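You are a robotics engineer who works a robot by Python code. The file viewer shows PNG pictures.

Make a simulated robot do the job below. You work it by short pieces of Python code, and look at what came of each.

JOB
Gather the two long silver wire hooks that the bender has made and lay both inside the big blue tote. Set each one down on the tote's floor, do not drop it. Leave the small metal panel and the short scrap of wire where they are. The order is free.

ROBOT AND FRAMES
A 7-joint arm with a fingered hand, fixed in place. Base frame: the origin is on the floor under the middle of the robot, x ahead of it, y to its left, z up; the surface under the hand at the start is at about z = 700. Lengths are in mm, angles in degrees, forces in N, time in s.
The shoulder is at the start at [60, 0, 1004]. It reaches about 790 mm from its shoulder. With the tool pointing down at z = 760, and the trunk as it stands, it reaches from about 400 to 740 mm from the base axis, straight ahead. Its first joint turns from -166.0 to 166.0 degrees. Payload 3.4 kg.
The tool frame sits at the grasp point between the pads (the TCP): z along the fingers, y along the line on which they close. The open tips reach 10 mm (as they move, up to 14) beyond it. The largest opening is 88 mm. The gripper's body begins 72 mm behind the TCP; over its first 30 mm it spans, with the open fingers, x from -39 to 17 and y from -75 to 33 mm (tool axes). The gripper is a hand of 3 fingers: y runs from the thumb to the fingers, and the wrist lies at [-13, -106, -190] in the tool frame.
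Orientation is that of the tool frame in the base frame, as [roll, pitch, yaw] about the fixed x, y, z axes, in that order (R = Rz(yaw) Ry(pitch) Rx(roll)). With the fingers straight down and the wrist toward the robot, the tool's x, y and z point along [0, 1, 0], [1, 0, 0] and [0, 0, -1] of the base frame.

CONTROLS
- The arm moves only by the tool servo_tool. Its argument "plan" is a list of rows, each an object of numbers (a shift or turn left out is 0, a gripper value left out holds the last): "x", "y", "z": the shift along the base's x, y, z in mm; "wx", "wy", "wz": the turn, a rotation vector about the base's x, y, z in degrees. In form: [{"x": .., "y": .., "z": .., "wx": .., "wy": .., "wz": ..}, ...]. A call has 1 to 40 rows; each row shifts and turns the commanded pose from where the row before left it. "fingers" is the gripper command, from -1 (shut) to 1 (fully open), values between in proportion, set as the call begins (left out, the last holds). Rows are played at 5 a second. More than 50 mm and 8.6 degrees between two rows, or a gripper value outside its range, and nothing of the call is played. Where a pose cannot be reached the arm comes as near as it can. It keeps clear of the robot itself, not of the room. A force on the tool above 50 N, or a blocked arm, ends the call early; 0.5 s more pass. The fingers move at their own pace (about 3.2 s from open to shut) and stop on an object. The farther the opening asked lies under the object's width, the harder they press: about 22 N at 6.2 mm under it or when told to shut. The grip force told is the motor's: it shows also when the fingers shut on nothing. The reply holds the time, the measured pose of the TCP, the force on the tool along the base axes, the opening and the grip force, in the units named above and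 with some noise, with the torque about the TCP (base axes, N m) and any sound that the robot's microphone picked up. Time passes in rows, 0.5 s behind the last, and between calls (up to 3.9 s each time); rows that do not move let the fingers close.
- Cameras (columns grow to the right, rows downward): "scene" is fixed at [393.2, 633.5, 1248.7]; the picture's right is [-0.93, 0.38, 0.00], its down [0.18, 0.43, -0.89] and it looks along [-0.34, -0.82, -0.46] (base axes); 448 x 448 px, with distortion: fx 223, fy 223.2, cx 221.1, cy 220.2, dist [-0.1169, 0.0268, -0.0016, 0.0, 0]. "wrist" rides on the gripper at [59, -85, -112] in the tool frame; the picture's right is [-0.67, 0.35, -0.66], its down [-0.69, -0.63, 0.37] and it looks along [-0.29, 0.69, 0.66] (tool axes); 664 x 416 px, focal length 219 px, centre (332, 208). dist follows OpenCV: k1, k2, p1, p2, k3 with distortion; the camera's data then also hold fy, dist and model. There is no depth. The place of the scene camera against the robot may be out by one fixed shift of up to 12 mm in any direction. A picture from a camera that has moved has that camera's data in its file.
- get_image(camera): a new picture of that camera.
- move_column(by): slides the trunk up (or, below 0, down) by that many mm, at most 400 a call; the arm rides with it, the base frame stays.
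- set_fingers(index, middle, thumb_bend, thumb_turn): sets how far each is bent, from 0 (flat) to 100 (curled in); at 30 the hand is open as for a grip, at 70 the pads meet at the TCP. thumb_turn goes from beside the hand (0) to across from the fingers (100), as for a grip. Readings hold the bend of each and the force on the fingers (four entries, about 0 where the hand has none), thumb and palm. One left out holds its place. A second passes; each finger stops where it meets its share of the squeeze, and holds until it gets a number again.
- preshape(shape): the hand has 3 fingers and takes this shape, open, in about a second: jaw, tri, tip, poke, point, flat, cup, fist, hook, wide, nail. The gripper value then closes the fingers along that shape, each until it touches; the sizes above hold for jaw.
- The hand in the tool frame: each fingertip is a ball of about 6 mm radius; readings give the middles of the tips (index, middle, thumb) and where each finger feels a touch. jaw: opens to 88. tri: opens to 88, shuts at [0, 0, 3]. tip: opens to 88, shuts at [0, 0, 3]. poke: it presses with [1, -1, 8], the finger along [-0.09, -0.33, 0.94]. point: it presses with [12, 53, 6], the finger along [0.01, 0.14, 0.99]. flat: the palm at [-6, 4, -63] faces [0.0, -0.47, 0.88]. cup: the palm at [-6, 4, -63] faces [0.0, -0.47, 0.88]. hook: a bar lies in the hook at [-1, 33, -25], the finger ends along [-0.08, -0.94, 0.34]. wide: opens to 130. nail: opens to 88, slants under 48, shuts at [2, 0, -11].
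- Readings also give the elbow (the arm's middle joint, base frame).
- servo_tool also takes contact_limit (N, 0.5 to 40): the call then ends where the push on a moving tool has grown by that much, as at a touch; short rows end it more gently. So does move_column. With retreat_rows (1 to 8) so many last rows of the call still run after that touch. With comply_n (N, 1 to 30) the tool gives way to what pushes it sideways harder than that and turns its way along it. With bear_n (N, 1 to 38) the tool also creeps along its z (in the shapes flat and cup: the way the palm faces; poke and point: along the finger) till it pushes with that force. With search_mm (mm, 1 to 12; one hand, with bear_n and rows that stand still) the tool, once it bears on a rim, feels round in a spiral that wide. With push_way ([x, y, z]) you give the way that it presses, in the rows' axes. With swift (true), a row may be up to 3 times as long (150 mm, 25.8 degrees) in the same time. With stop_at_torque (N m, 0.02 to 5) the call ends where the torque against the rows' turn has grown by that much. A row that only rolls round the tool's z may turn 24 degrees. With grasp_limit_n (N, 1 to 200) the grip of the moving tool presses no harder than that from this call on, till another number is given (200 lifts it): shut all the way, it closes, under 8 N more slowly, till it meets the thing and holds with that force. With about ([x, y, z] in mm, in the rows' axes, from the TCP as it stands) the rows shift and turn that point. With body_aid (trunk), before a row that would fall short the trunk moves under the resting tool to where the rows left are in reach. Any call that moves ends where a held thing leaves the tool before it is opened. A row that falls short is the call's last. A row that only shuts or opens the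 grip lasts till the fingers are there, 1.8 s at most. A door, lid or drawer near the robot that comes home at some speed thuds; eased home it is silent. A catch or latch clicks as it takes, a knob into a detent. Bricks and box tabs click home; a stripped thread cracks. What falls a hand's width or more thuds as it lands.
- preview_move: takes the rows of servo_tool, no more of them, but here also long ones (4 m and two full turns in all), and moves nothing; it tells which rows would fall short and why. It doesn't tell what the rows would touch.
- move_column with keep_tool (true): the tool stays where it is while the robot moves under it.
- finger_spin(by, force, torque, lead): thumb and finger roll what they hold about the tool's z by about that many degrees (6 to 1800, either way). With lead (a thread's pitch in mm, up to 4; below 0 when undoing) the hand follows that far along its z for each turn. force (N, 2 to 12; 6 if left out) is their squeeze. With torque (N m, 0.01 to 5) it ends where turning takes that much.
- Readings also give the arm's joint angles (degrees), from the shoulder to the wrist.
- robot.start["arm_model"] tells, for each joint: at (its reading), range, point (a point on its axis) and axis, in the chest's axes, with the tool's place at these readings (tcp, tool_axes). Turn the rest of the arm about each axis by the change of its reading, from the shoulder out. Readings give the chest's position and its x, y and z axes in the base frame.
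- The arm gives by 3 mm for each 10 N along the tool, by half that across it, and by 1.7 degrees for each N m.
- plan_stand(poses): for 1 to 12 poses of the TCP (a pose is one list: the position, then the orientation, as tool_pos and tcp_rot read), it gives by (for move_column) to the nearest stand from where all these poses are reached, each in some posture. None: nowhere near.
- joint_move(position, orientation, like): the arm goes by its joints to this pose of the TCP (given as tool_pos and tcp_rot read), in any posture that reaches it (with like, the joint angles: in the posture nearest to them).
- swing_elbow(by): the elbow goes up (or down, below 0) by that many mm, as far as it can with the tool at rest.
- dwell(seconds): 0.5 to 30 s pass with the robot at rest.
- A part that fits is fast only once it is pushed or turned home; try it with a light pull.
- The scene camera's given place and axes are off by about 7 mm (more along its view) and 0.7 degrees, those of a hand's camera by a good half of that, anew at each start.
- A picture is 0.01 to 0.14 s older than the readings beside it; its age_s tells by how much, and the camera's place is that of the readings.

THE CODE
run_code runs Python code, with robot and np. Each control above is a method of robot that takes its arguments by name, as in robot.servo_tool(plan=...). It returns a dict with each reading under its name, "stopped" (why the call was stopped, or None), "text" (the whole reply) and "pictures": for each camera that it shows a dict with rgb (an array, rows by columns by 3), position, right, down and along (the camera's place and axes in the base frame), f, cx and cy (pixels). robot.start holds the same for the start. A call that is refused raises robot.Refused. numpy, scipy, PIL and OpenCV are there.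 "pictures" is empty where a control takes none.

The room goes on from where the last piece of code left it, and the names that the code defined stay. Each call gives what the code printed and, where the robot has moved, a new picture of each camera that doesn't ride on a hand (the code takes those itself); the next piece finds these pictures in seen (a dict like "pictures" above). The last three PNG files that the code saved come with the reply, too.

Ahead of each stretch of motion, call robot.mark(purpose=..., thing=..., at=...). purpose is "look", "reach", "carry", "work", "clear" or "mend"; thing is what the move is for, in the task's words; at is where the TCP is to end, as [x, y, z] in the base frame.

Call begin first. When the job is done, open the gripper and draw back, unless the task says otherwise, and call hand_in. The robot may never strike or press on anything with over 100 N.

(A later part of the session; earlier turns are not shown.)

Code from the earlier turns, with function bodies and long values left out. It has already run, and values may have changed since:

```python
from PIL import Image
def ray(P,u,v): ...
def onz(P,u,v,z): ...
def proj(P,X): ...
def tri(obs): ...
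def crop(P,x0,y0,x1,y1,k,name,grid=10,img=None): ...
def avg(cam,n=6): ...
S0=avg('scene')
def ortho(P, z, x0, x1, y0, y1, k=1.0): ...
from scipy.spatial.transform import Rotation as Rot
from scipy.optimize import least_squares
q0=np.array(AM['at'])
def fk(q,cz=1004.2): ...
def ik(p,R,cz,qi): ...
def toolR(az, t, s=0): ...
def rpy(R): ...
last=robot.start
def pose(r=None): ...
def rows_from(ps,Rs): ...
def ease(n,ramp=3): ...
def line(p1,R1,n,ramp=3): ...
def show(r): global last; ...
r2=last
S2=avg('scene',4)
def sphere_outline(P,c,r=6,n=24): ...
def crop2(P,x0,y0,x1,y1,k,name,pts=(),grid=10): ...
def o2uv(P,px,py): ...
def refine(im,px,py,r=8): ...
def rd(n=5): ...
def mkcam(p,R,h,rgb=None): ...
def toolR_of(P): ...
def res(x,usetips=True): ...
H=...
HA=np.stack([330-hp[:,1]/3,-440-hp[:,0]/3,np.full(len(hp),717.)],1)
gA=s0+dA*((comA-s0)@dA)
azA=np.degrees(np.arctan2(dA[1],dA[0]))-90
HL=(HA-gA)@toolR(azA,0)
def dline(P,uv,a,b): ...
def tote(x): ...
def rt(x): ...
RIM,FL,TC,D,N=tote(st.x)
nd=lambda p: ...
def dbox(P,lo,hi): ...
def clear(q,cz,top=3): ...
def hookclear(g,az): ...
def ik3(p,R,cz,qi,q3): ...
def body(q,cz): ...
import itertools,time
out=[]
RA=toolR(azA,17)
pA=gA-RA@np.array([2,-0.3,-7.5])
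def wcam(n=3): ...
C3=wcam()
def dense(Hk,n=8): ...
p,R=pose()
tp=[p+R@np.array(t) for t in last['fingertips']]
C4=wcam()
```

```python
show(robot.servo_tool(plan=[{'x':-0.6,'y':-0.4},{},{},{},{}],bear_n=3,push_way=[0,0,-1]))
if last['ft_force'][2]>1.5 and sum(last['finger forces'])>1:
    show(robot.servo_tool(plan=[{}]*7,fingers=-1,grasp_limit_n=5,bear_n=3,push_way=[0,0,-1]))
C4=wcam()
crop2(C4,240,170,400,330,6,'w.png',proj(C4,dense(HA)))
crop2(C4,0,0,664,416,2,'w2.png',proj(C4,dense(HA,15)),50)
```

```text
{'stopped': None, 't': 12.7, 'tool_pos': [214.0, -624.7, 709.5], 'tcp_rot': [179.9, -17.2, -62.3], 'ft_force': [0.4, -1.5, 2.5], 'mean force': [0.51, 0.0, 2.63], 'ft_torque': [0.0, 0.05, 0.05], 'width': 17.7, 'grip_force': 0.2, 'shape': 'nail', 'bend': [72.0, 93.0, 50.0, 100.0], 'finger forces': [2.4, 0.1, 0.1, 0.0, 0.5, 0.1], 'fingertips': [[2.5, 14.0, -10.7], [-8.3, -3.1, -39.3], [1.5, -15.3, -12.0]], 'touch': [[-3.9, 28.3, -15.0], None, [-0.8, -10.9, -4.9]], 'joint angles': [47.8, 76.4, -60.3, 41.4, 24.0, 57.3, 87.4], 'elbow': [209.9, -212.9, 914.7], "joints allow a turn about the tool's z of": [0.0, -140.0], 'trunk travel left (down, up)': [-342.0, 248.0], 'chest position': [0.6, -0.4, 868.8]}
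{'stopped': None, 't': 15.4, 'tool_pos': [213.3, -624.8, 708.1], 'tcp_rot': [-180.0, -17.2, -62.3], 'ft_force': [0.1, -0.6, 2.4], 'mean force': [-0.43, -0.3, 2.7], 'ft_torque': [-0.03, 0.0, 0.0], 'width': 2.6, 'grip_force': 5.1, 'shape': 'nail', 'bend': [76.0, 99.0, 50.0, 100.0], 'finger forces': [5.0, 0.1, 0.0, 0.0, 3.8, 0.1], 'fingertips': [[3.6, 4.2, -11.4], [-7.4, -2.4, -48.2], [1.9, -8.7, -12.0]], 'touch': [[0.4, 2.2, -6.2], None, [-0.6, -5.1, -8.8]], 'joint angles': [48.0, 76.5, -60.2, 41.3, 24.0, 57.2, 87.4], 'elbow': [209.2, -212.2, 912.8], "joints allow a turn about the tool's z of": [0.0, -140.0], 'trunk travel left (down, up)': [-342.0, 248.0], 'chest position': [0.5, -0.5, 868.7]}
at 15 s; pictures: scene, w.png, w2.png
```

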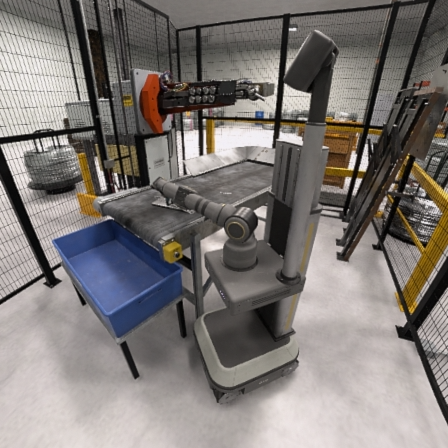

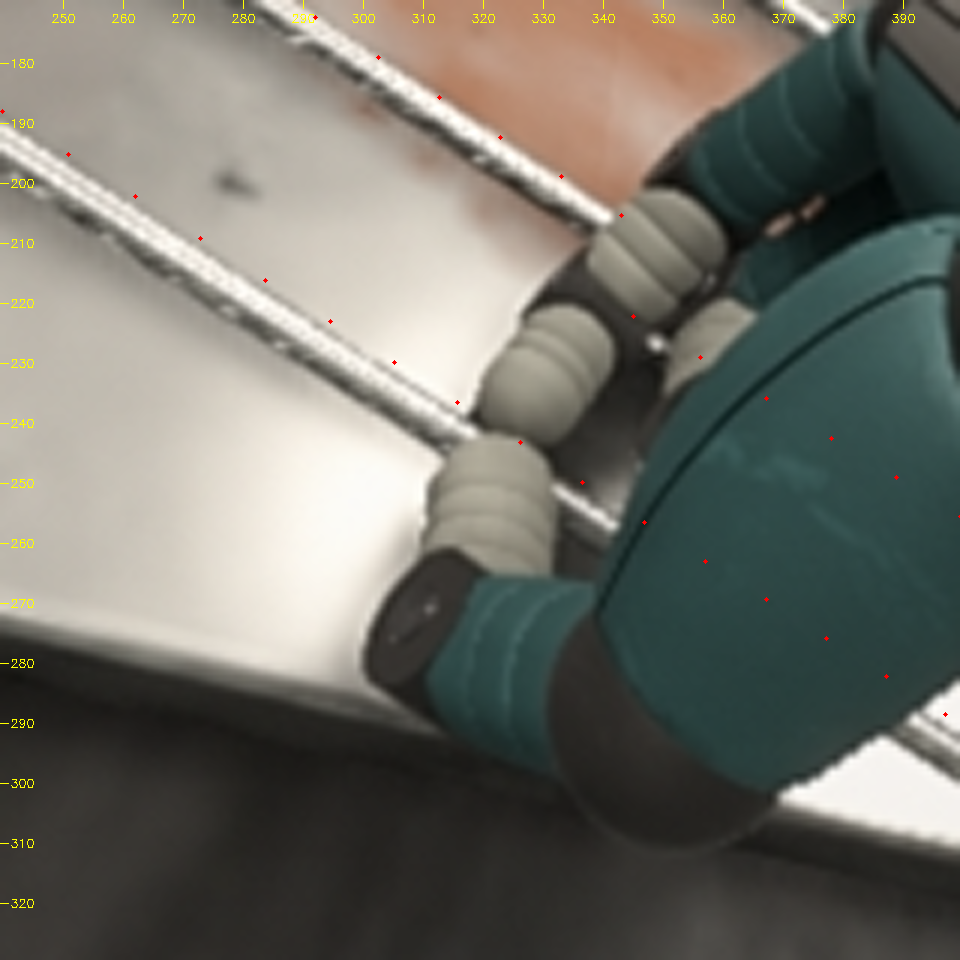

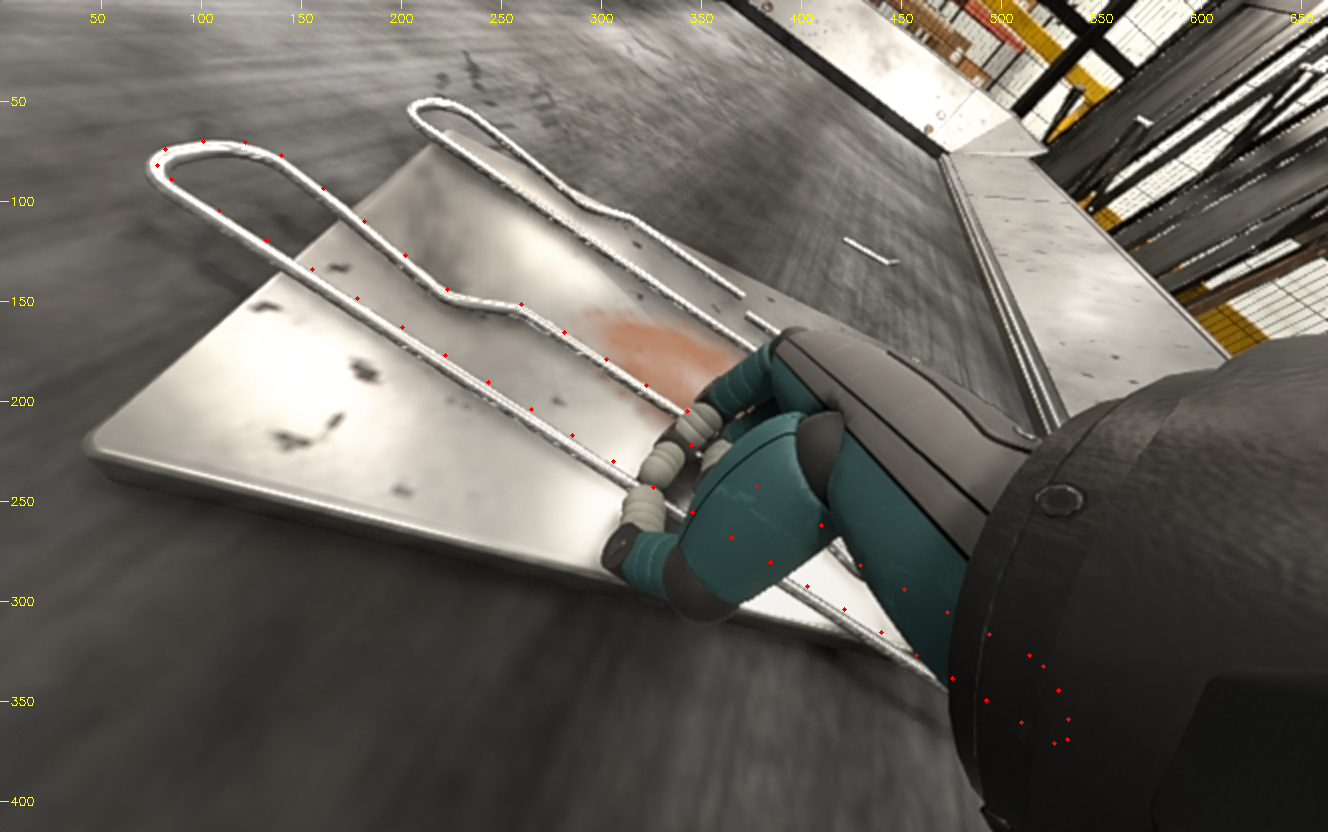

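```python
show(robot.servo_tool(plan=[{}]*2,fingers=-1,grasp_limit_n=12,bear_n=3,push_way=[0,0,-1]))
rG=last
gPA=N*295+D*530+[0,0,392]
robot.mark(purpose='carry',thing='first long silver wire hook',at=[float(gPA[0]),float(gPA[1]),385.])
if last['width']>1.0:
    show(robot.servo_tool(plan=[{'z':6},{'z':8},{'z':8}]))
C5=wcam()
p,R=pose();pg,Rg=pose(rG);HT=(HA-pg)@Rg+[0,-2,0]
crop2(C5,240,170,400,330,6,'w.png',proj(C5,dense(p+HT@R.T)))
crop2(C5,0,0,664,416,2,'w2.png',proj(C5,dense(p+HT@R.T,15)),50)
```

```text
{'stopped': None, 't': 16.2, 'tool_pos': [213.6, -624.6, 708.4], 'tcp_rot': [-180.0, -17.2, -62.3], 'ft_force': [1.0, -0.1, 2.4], 'mean force': [-0.61, 0.53, 2.51], 'ft_torque': [0.03, 0.0, 0.0], 'width': 1.5, 'grip_force': 12.5, 'shape': 'nail', 'bend': [76.0, 100.0, 50.0, 100.0], 'finger forces': [10.8, 0.0, 0.0, 0.1, 10.6, 0.0], 'fingertips': [[2.4, 4.2, -11.5], [-6.5, -1.8, -48.7], [1.9, -8.7, -12.0]], 'touch': [[0.4, -0.3, -7.0], None, [-0.6, -4.0, -6.9]], 'joint angles': [47.9, 76.4, -60.2, 41.4, 24.0, 57.2, 87.4], 'elbow': [209.2, -212.2, 912.8], "joints allow a turn about the tool's z of": [0.0, -140.0], 'trunk travel left (down, up)': [-342.0, 248.0], 'chest position': [0.6, -0.4, 868.7]}
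{'stopped': None, 't': 17.4, 'tool_pos': [213.9, -625.7, 728.4], 'tcp_rot': [-180.0, -17.2, -62.3], 'ft_force': [0.1, 0.3, -0.2], 'ft_torque': [-0.01, -0.04, -0.01], 'width': 0.6, 'grip_force': 12.2, 'shape': 'nail', 'bend': [75.0, 100.0, 50.0, 100.0], 'finger forces': [8.9, 0.0, 0.0, 0.0, 7.6, 0.1], 'fingertips': [[3.4, 4.5, -10.4], [-6.5, -1.8, -48.7], [1.7, -8.5, -12.5]], 'touch': [[0.2, 1.1, -4.8], None, [-1.7, -4.6, -6.5]], 'joint angles': [48.3, 74.6, -60.4, 40.3, 23.5, 59.3, 86.5], 'elbow': [208.1, -210.2, 921.0], "joints allow a turn about the tool's z of": [0.0, -140.0], 'trunk travel left (down, up)': [-342.0, 248.0], 'chest position': [0.7, -0.7, 868.7]}
at 17 s; pictures: scene, w.png, w2.png
```

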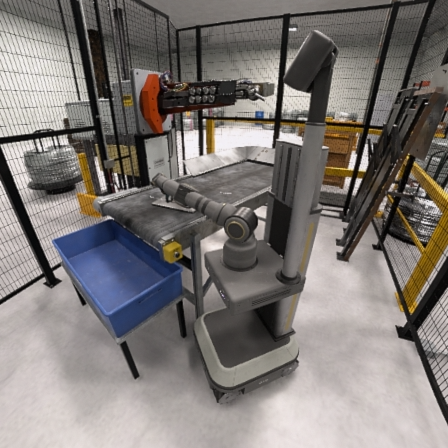

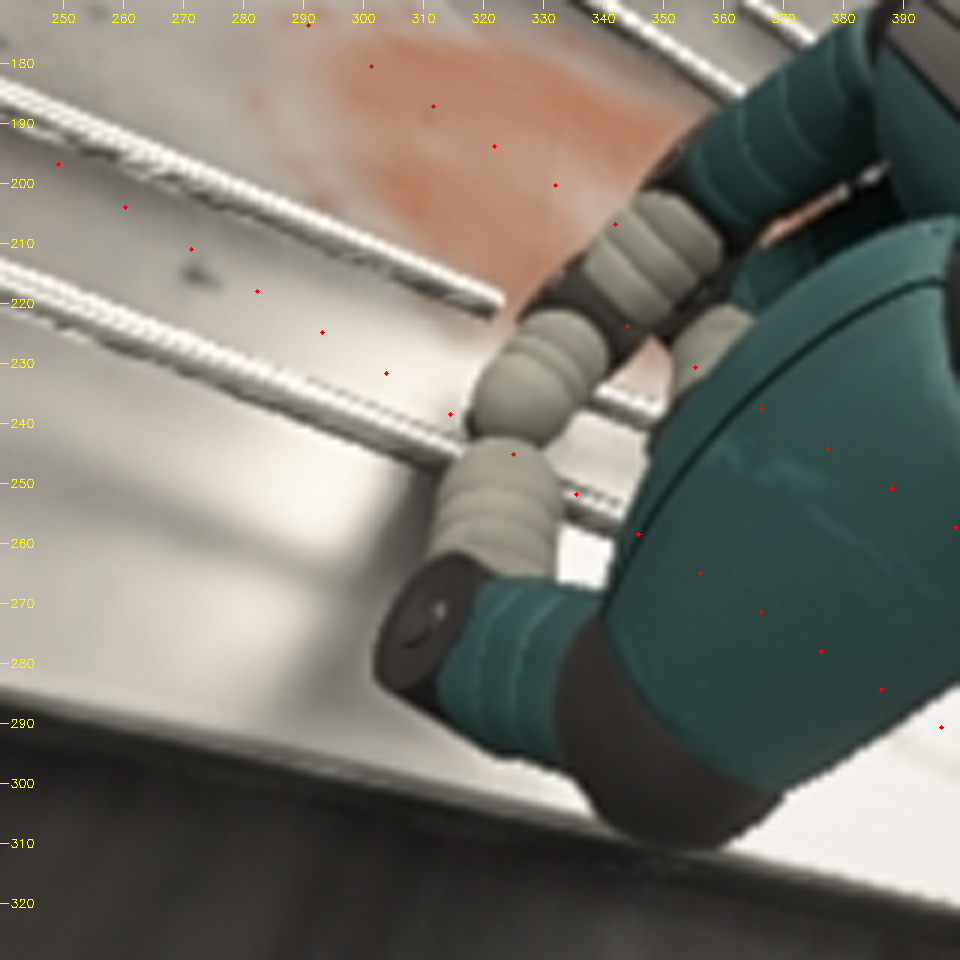

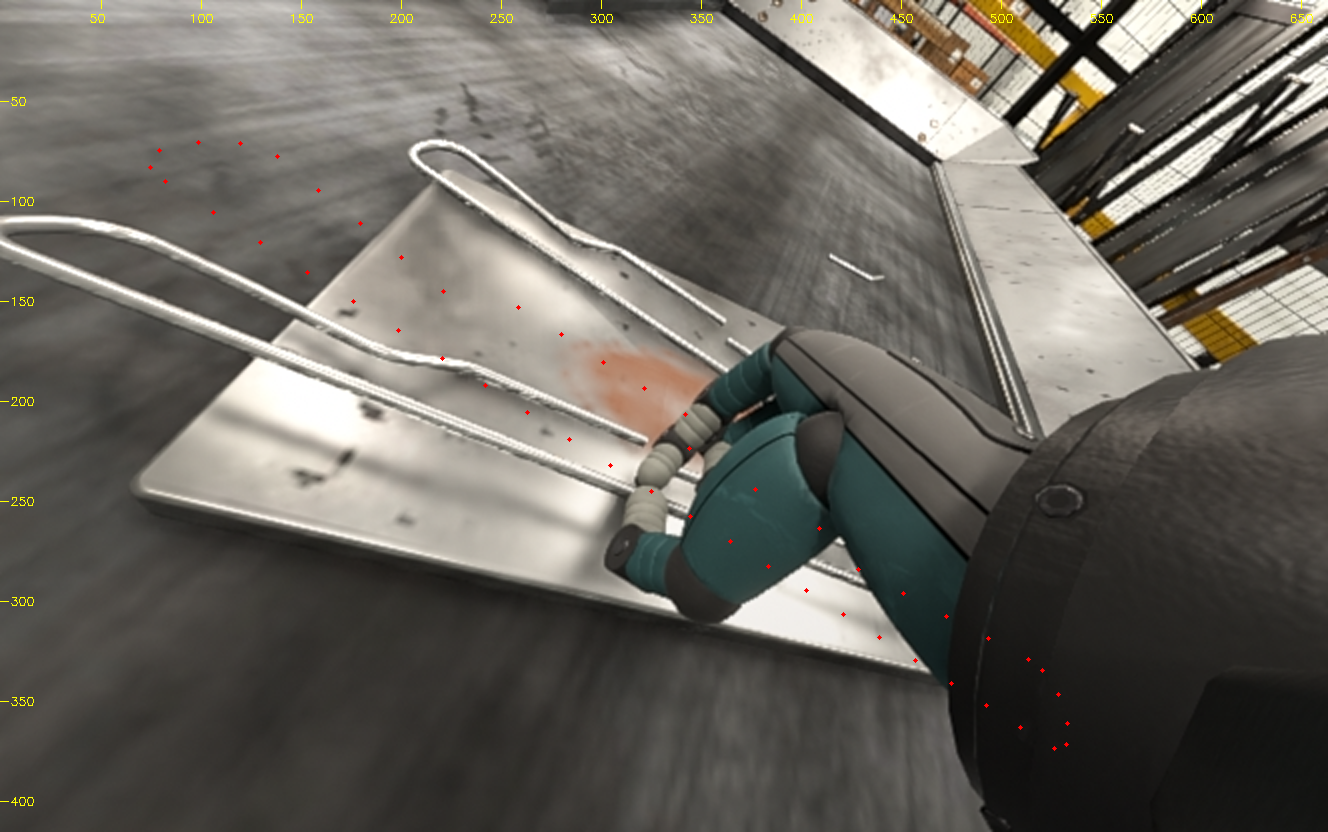

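```python
def segd(uv,poly):
    a=poly[:-1];b=poly[1:];ab=b-a;t=np.clip(((uv-a)*ab).sum(1)/(ab*ab).sum(1),0,1);d=uv-(a+ab*t[:,None]);n=np.linalg.norm(d,axis=1);i=n.argmin()
    return n[i]*np.sign(ab[i,0]*d[i,1]-ab[i,1]*d[i,0])
def hookpts(x,az0): return x[:3]+HL@(toolR(az0,0)@Rot.from_euler('ZYX',x[3:6],degrees=True).as_matrix()).T
def fithook(c,pts,curves,g0,az0,sg=2.):
    def f(x):
        U=proj(c,hookpts(x,az0));o=list((x[:3]-g0)/sg)
        for i,uv in pts.items(): o+=list((U[i]-uv)/1.5)
        for (i,j),l in curves.items(): o+=[segd(np.array(uv,float),U[i:j+1]) for uv in l]
        return np.array(o)
    s=least_squares(f,np.r_[g0,0,0,0.]);return s.x,s.fun
p,R=pose();g0=p+R@np.array([0,-2,-6.5])
x,fun=fithook(C5,{17:(322,220),16:(230,183),15:(195,178)},{(8,9):[(10,126),(100,162.5),(200,201),(310,244),(338,255)],(10,15):[(25,110),(55,114),(125,145)],(0,3):[(343,237),(405,281.5),(430,292)]},g0,azA)
print(x,fun,R.T@(x[:3]-p));HW=hookpts(x,azA);print(HW)
crop2(C5,0,0,664,416,2,'w2.png',proj(C5,dense(HW,15)),50)
C5b=wcam();print(np.abs(C5b['rgb'].astype(float)-C5['rgb']).mean())
S5=avg('scene',4);crop2(S5,135,170,235,230,12,'s.png',proj(S5,dense(HW,25)),10)
```

```text
[ 216.2 -622.4  730.   -12.     1.7   28.7] [ 0.7  0.4 -2.3 -1.8  4.   0.7  2.5 -1.5  0.8 -2.9 -2.   1.   3.7  4.3
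  0.9  0.2  0.3 -6.4  6.9  8.1] [-1.3 -3.6 -2.1]
[[ 193.6 -631.3  717.2]
 [ 154.1 -586.8  714.4]
 [ 146.3 -568.3  717.1]
 [  85.1 -507.7  710.1]
 [  81.3 -501.7  710.4]
 [  81.5 -493.5  713.2]
 [  87.2 -486.9  717.8]
 [  95.3 -484.9  722.1]
 [ 103.3 -488.2  724.5]
 [ 324.9 -754.4  734.4]
 [ 328.1 -760.4  733.8]
 [ 327.2 -768.8  730.7]
 [ 319.9 -776.   725.1]
 [ 310.7 -778.5  720.3]
 [ 301.8 -774.1  717.8]
 [ 260.3 -709.8  720.7]
 [ 237.4 -701.8  713.3]
 [ 188.9 -644.6  710.7]]
0.48954592408093917
at 17 s; pictures: w2.png, s.png
```

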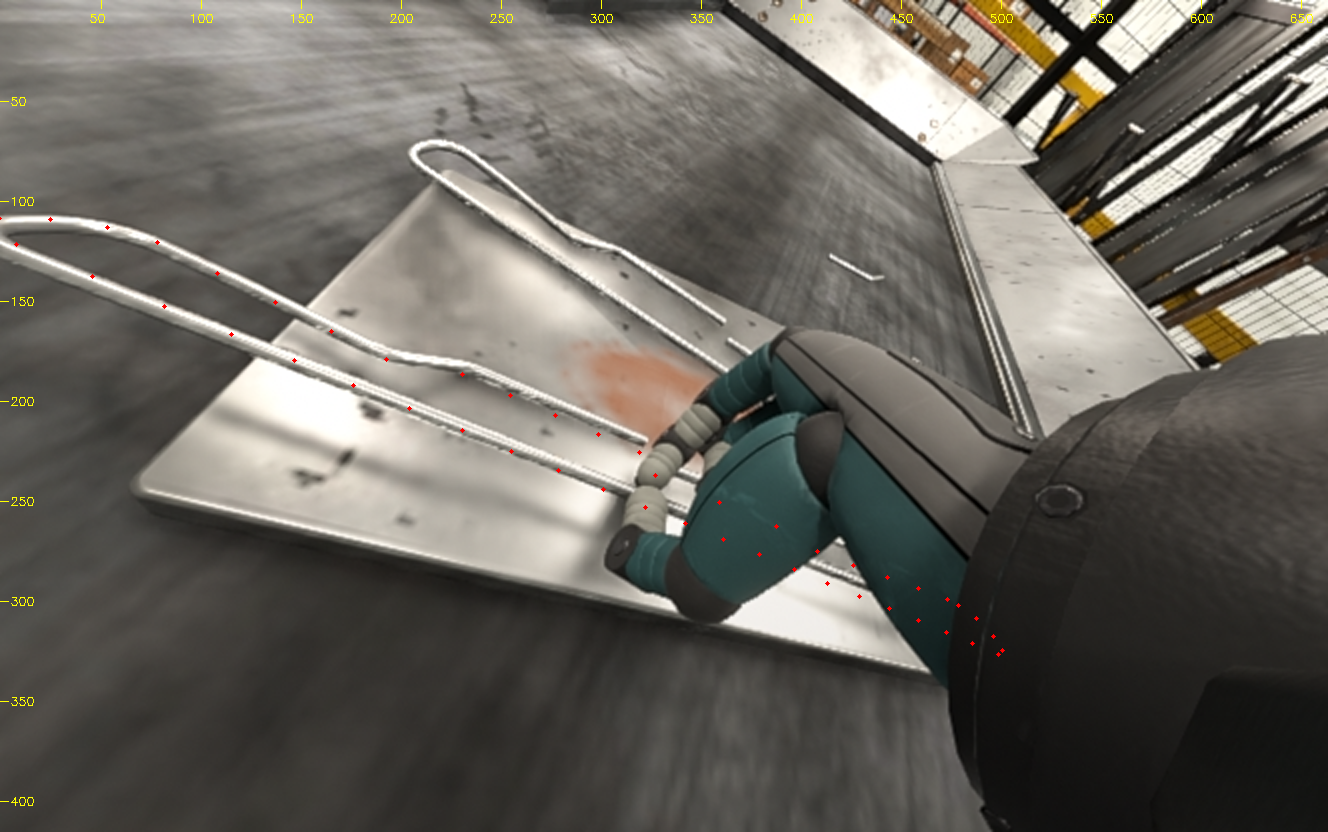

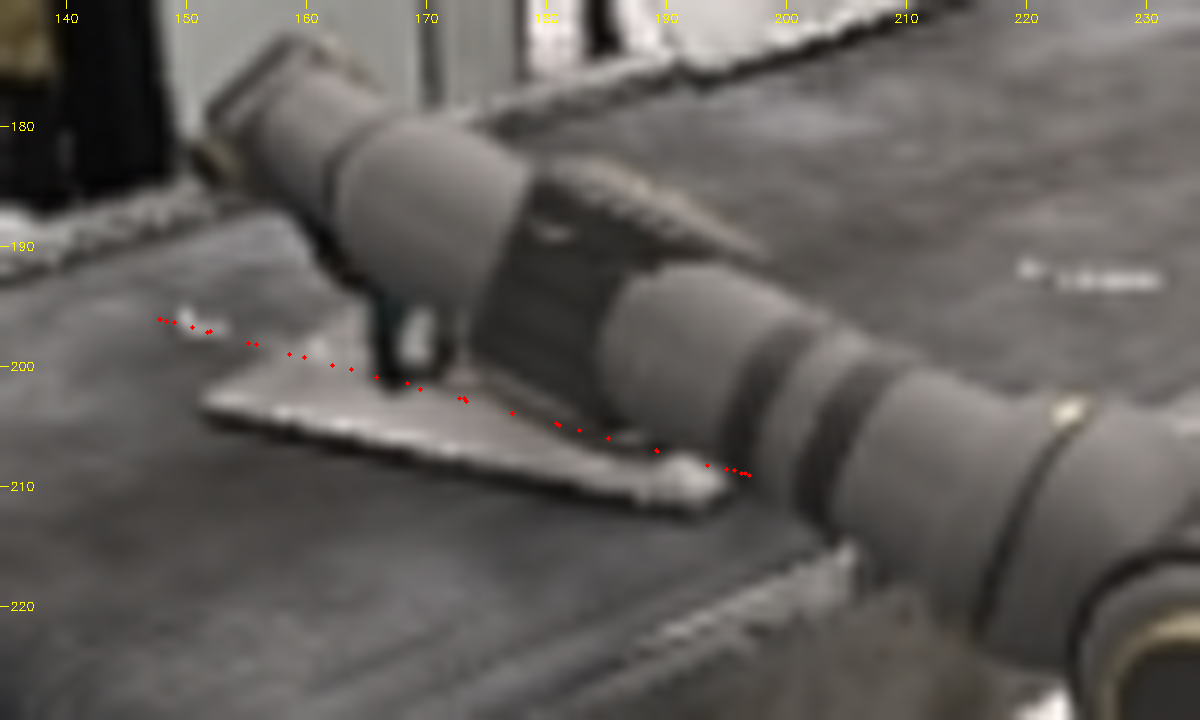

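```python
x,fun=fithook(C5,{17:(322,220),16:(230,183),15:(195,178)},{(8,9):[(10,126),(100,162.5),(200,201),(310,244),(338,255)],(10,15):[(25,110),(55,114),(125,145)],(0,3):[(343,237)]},g0,azA)
print(x,fun,R.T@(x[:3]-p));HW=hookpts(x,azA);print(HW)
crop2(C5,0,0,664,416,2,'w2.png',proj(C5,dense(HW,15)),50)
crop2(C5,290,200,470,340,7,'w.png',proj(C5,dense(HW,15)),10)
```

```text
[ 215.  -622.8  733.3  -13.2    0.6   25.8] [ 0.1  0.1 -0.7  0.1  0.6  1.3  0.2 -1.4 -0.7  0.8 -0.5 -0.1 -0.3 -0.3
 -0.1 -0.3  0.9 -0.7] [-0.5 -2.4 -5.3]
[[ 192.  -632.4  721.8]
 [ 151.5 -588.7  720.2]
 [ 143.5 -570.3  723. ]
 [  80.9 -511.   718. ]
 [  77.  -505.1  718.4]
 [  77.2 -496.7  721.1]
 [  83.  -490.   725.3]
 [  91.2 -487.8  729.1]
 [  99.4 -490.8  731.2]
 [ 326.3 -752.7  734.5]
 [ 329.6 -758.7  733.8]
 [ 328.8 -767.2  730.9]
 [ 321.3 -774.6  725.8]
 [ 311.9 -777.3  721.5]
 [ 302.8 -773.1  719.4]
 [ 260.3 -709.6  723.2]
 [ 236.9 -702.1  716.9]
 [ 187.2 -645.9  715.8]]
at 17 s; pictures: w2.png, w.png
```

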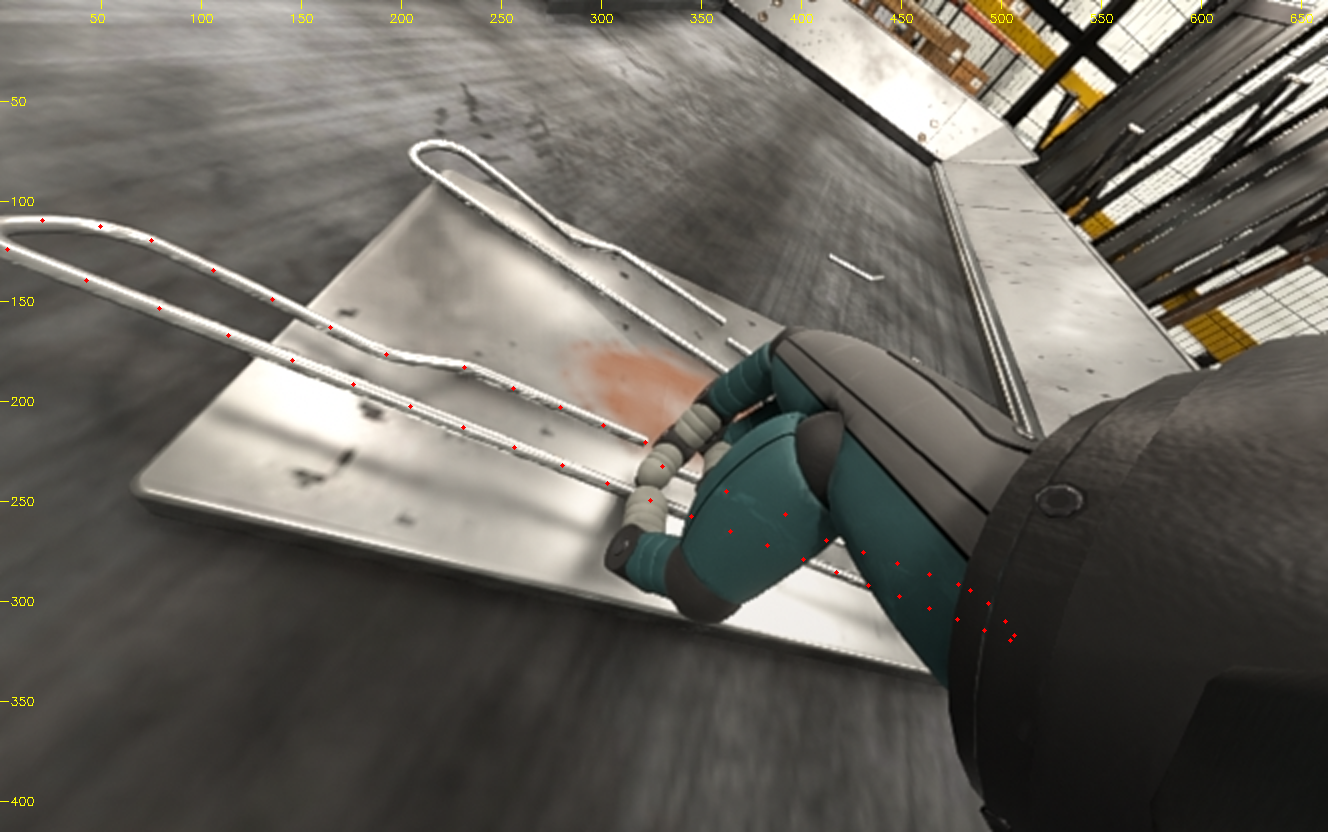

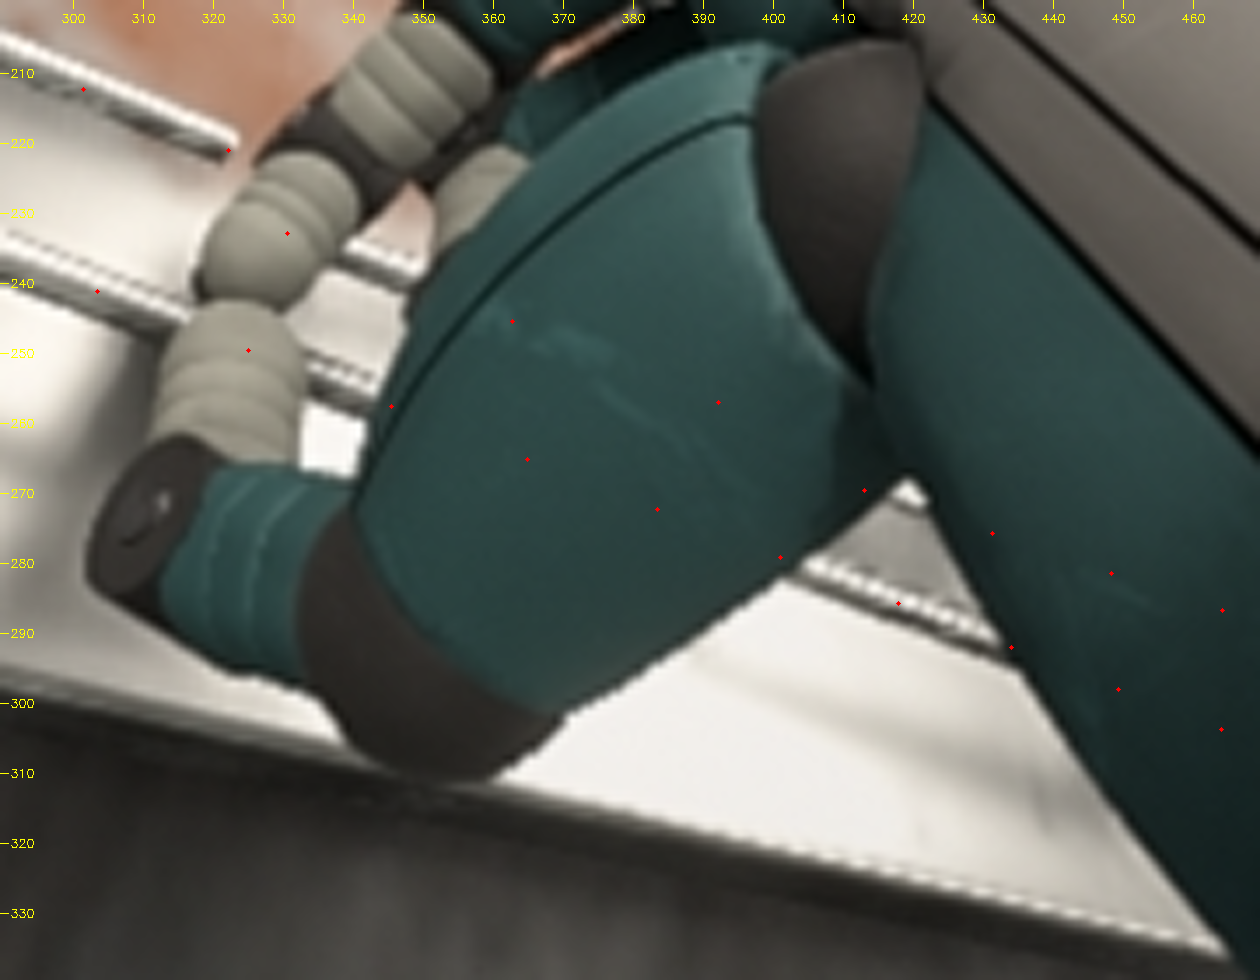

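```python
show(robot.servo_tool(plan=[{'z':5},{'z':7},{'z':7},{'z':5},{},{},{}]))
C6=wcam()
p,R=pose();x5=x.copy();x6=x.copy();x6[2]+=p[2]-728.4
crop2(C6,0,0,664,416,2,'w2.png',proj(C6,dense(hookpts(x6,azA),15)),50)
crop2(C6,240,170,400,330,6,'w.png')
```

```text
{'stopped': None, 't': 19.7, 'tool_pos': [213.4, -624.9, 753.5], 'tcp_rot': [-180.0, -17.1, -62.3], 'ft_force': [0.3, -0.6, -1.3], 'mean force': [-0.22, -0.04, -1.48], 'ft_torque': [0.02, 0.0, -0.02], 'width': 0.0, 'grip_force': 11.9, 'shape': 'nail', 'bend': [75.0, 100.0, 52.0, 100.0], 'finger forces': [14.5, 0.0, 0.0, 0.0, 11.7, 0.0], 'fingertips': [[3.1, 4.1, -8.8], [-6.5, -1.8, -48.7], [2.3, -4.7, -14.7]], 'touch': [[0.3, -0.1, -7.9], None, [1.2, 0.1, -10.4]], 'joint angles': [48.9, 72.5, -60.6, 38.6, 23.0, 62.1, 85.5], 'elbow': [205.6, -210.3, 930.9], "joints allow a turn about the tool's z of": [0.0, -140.0], 'trunk travel left (down, up)': [-342.0, 248.0], 'chest position': [0.7, -0.7, 868.7]}
at 20 s; pictures: scene, w2.png, w.png
```

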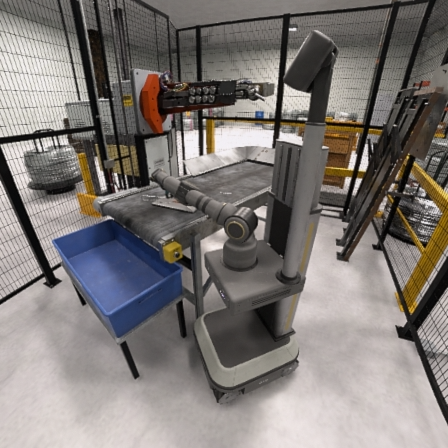

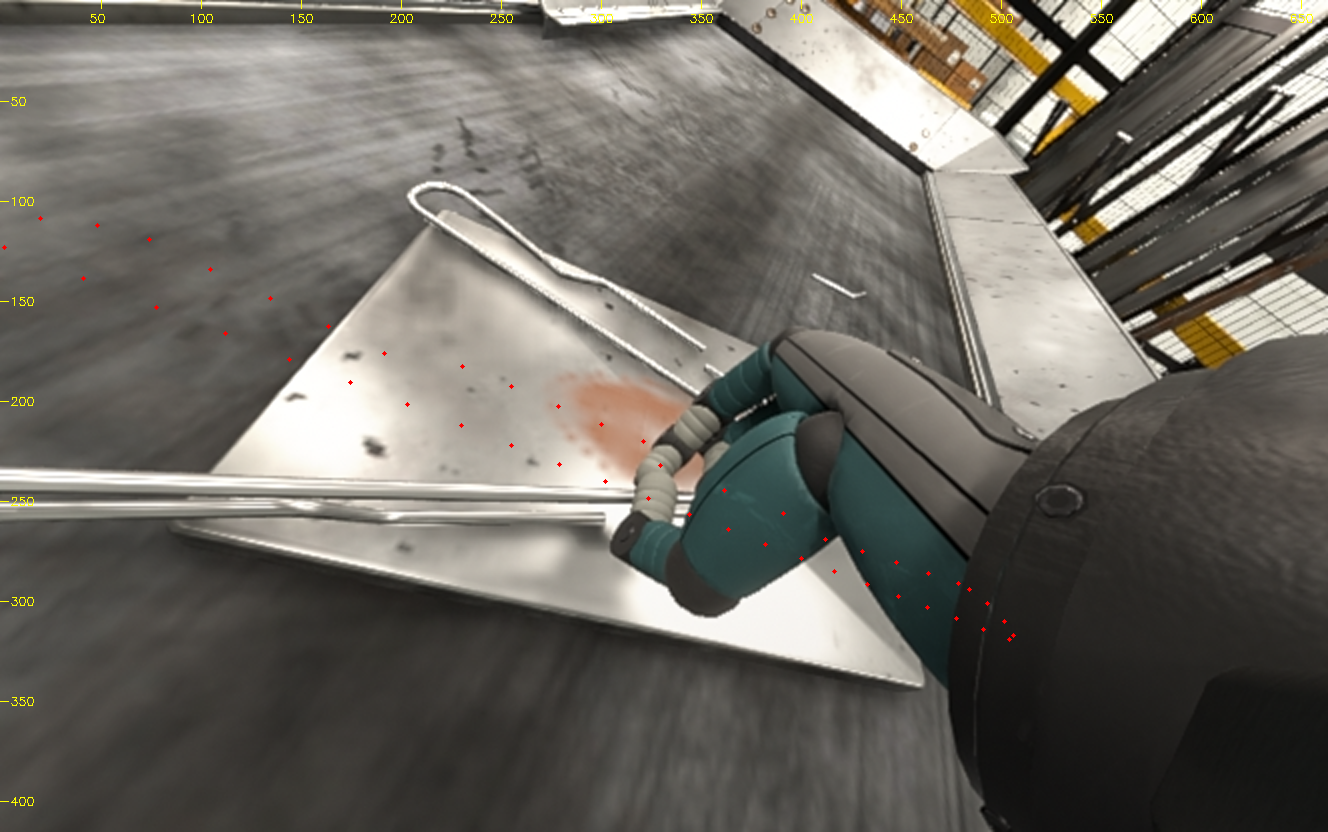

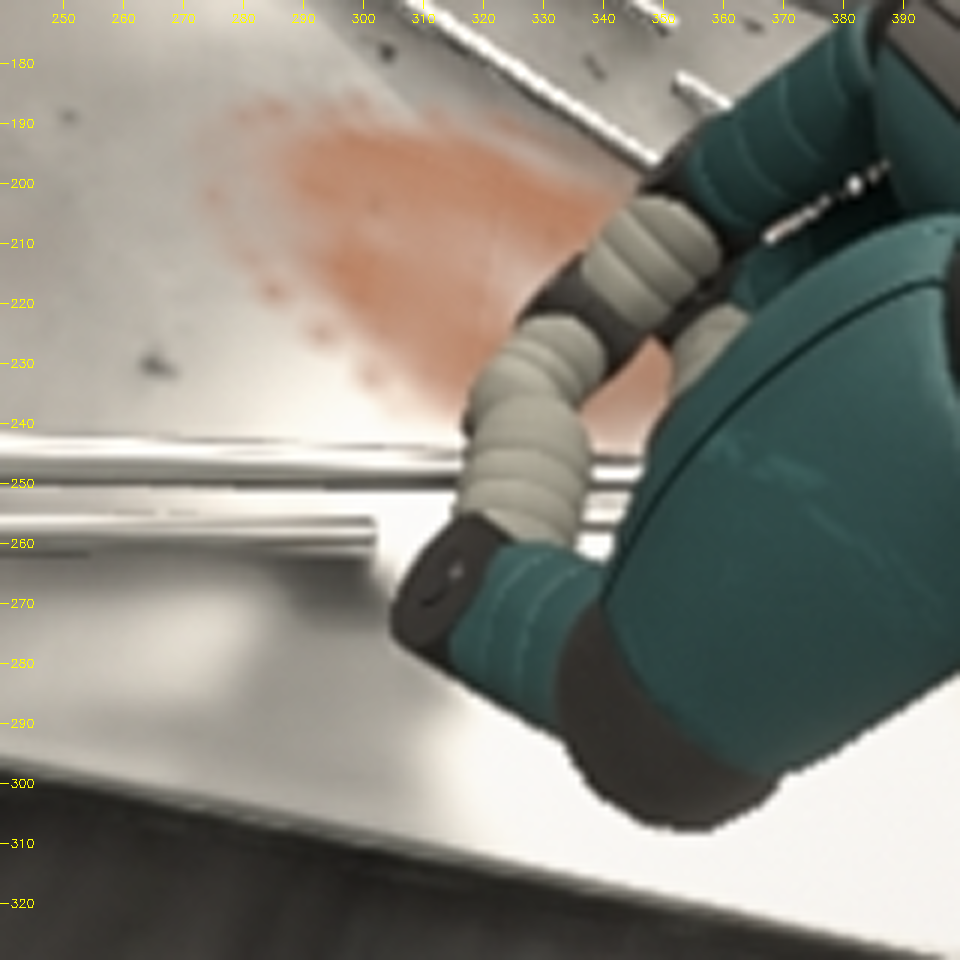

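```python
def fithook(c,pts,curves,g0,az0,sg=2.,a0=(0,0,0)):
    def f(x):
        U=proj(c,hookpts(x,az0));o=list((x[:3]-g0)/sg)
        for i,uv in pts.items(): o+=list((U[i]-uv)/1.5)
        for (i,j),l in curves.items(): o+=[segd(np.array(uv,float),U[i:j+1]) for uv in l]
        return np.array(o)
    s=least_squares(f,np.r_[g0,a0]);return s.x,s.fun
g0=p+R@np.array([0,-2,-6.])
x,fun=fithook(C6,{17:(301,259),16:(194,259),15:(148,253)},{(8,9):[(5,241),(100,243.3),(245,246),(310,247.2),(342,248.2)],(13,15):[(5,255),(80,254)],(0,3):[(340,256)]},g0,azA,3,(-35,0,70))
print(x,fun,R.T@(x[:3]-p));HW=hookpts(x,azA);print(HW)
d=(HW[9]-HW[8]);d/=np.linalg.norm(d);print('dir tool',np.round(R.T@d,2).tolist())
C6b=wcam();print(np.abs(C6b['rgb'].astype(float)-C6['rgb']).mean())
crop2(C6b,0,0,664,416,2,'w2.png',proj(C6,dense(HW,15)),50)
crop2(C6b,295,215,360,275,16,'w.png',(),5)
S6=avg('scene',4);crop2(S6,135,170,235,230,12,'s.png',proj(S6,dense(HW,35)),10)
```

```text
[ 215.3 -623.5  759.1  -33.5   -0.5   77.7] [ 0.3 -0.4 -0.   0.3 -0.5 -0.3 -0.7  0.2  0.3 -0.4 -0.5  0.2  0.6  0.3
 -0.4 -0.4  0.5] [ 1.3 -2.4 -5.5]
[[ 205.5 -624.4  733.5]
 [ 153.  -596.3  731.9]
 [ 137.  -585.9  738.6]
 [  60.6 -546.3  730.2]
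 [  54.6 -542.8  731.2]
 [  49.9 -538.7  737.4]
 [  49.8 -536.3  746.9]
 [  54.1 -536.5  755.2]
 [  61.3 -539.4  759.7]
 [ 365.2 -705.8  756.5]
 [ 370.9 -709.3  754.8]
 [ 375.3 -713.4  748.1]
 [ 374.6 -715.8  736.7]
 [ 369.9 -715.6  727.1]
 [ 361.3 -712.1  722.7]
 [ 296.  -673.7  733.7]
 [ 276.  -666.2  720. ]
 [ 210.1 -630.4  719.9]]
dir tool [0.79, -0.55, 0.25]
0.5485511758572753
at 20 s; pictures: w2.png, w.png, s.png
```

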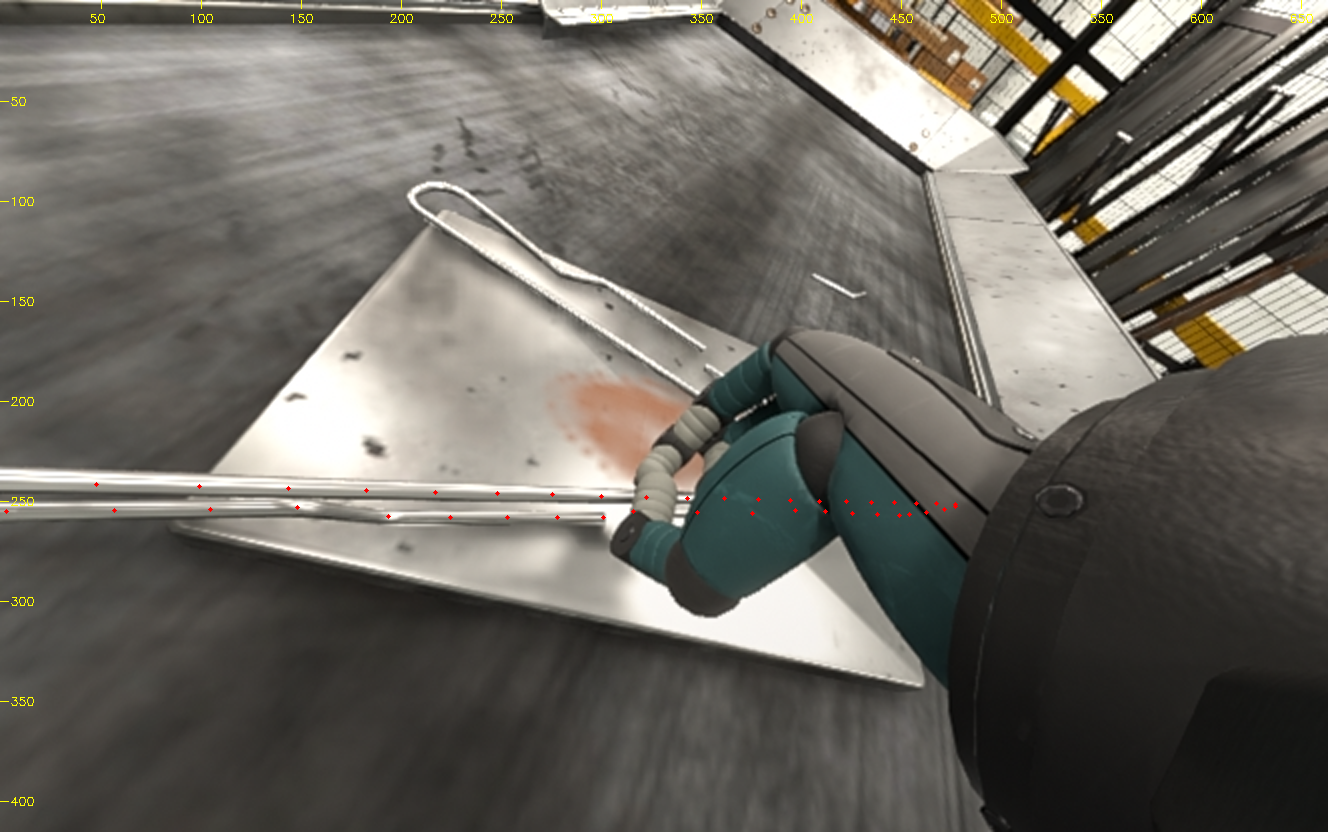

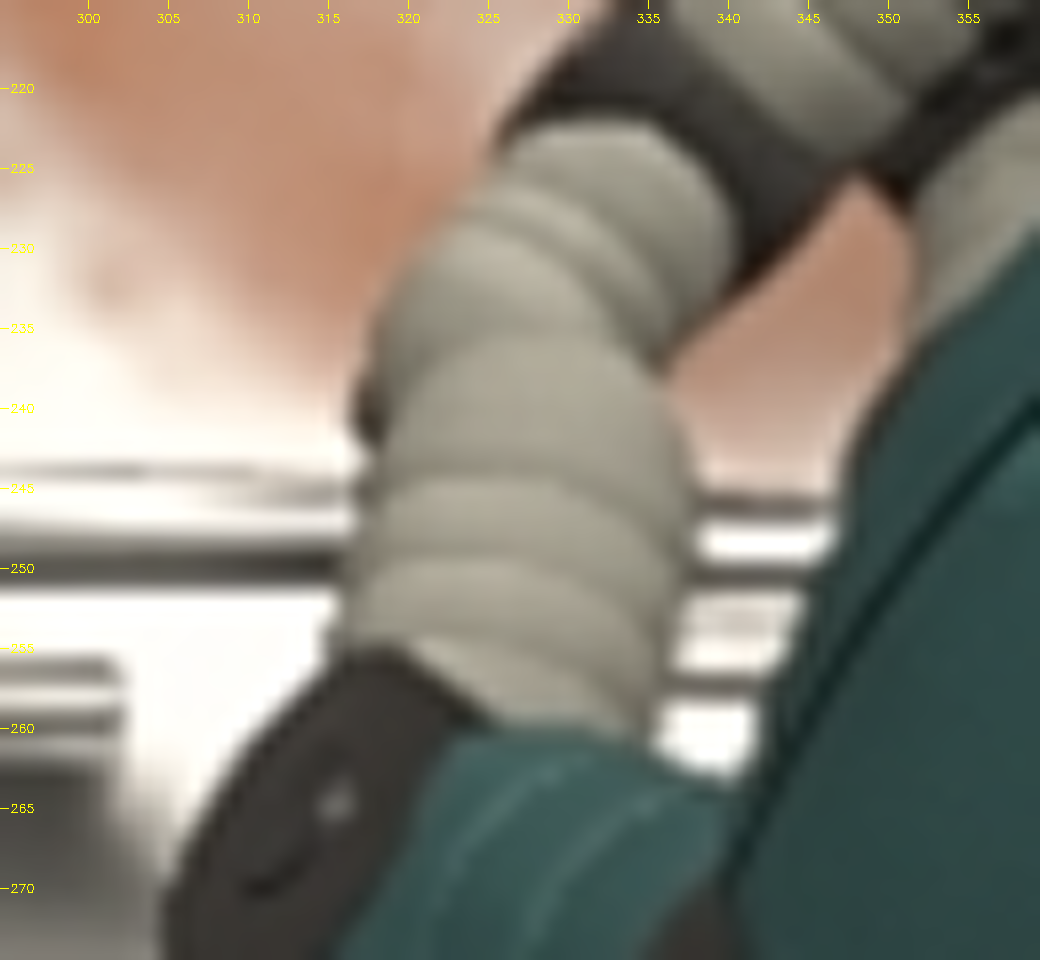

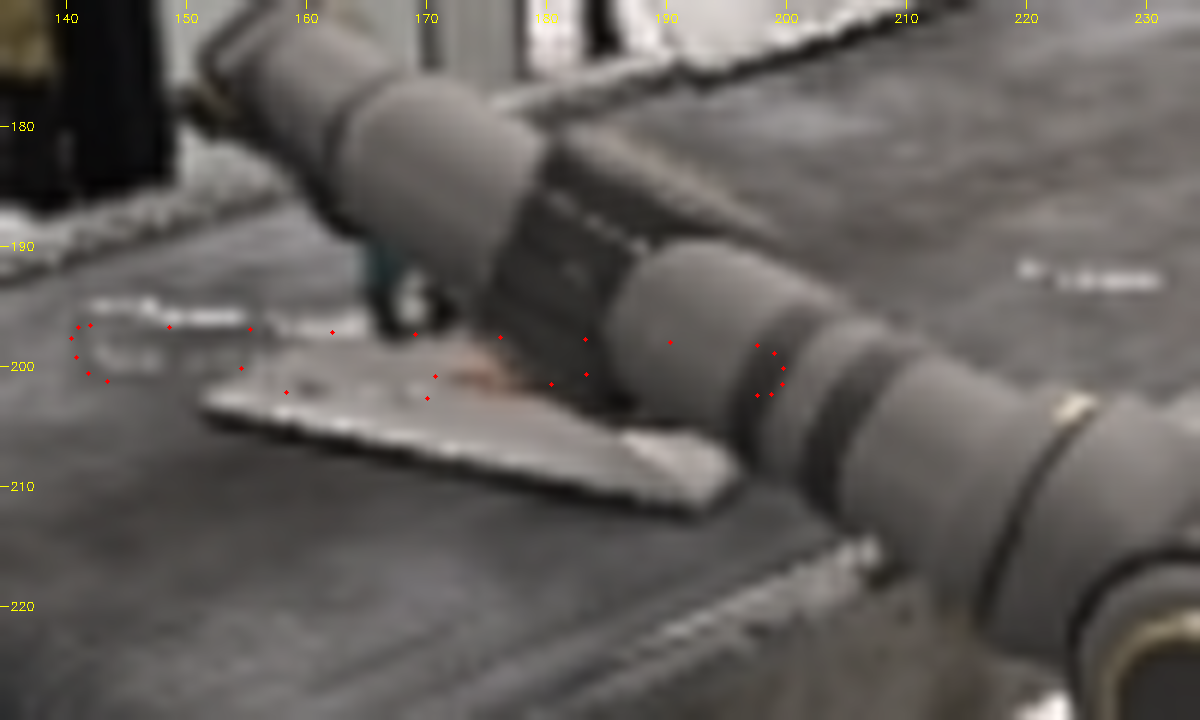

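```python
robot.mark(purpose='mend',thing='first long silver wire hook',at=[220,-618,709])
u=np.array([np.cos(np.radians(58)),np.sin(np.radians(58)),0])
phis=np.radians([78,70,62,55,48])
P=[np.zeros(3),np.array([-1,-6,-3.])]+[np.array([-1,-6,-3.])+u*40*(np.cos(a)-np.cos(phis[0]))+[0,0,40*(np.sin(a)-np.sin(phis[0]))] for a in phis[1:]]
print(P)
show(robot.servo_tool(plan=rows_from(P,[np.eye(3)]*len(P)),contact_limit=6))
C7=wcam();x6=x.copy()
Image.fromarray(C7['rgb']).resize((1328,832),Image.LANCZOS).save('w2.png')
```

```text
[array([0., 0., 0.]), array([-1., -6., -3.]), array([ 1.8, -1.5, -4.5]), array([ 4.5,  2.9, -6.8]), array([ 6.8,  6.4, -9.4]), array([  8.8,   9.6, -12.4])]
{'stopped': 'stopped in row 5: the held thing left the tool; the commanded pose is now the measured one', 't': 21.6, 'tool_pos': [222.5, -616.1, 742.6], 'tcp_rot': [-180.0, -17.2, -62.3], 'ft_force': [0.8, 0.5, 0.4], 'ft_torque': [0.01, 0.01, -0.01], 'width': 0.0, 'grip_force': 11.6, 'shape': 'nail', 'bend': [76.0, 100.0, 53.0, 100.0], 'finger forces': [0.0, 0.0, 0.0, 0.0, 0.0, 0.0], 'fingertips': [[2.3, 3.4, -9.9], [-6.5, -1.8, -48.7], [2.9, -5.2, -13.5]], 'joint angles': [45.3, 72.1, -60.7, 44.0, 22.6, 59.5, 86.4], 'elbow': [217.9, -200.8, 933.9], "joints allow a turn about the tool's z of": [10.0, -140.0], 'trunk travel left (down, up)': [-342.0, 248.0], 'chest position': [0.7, -0.6, 868.7], 'stopped in row 5': 'the held thing left the tool; the commanded pose is now the measured one'}
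at 22 s; pictures: scene, w2.png
```

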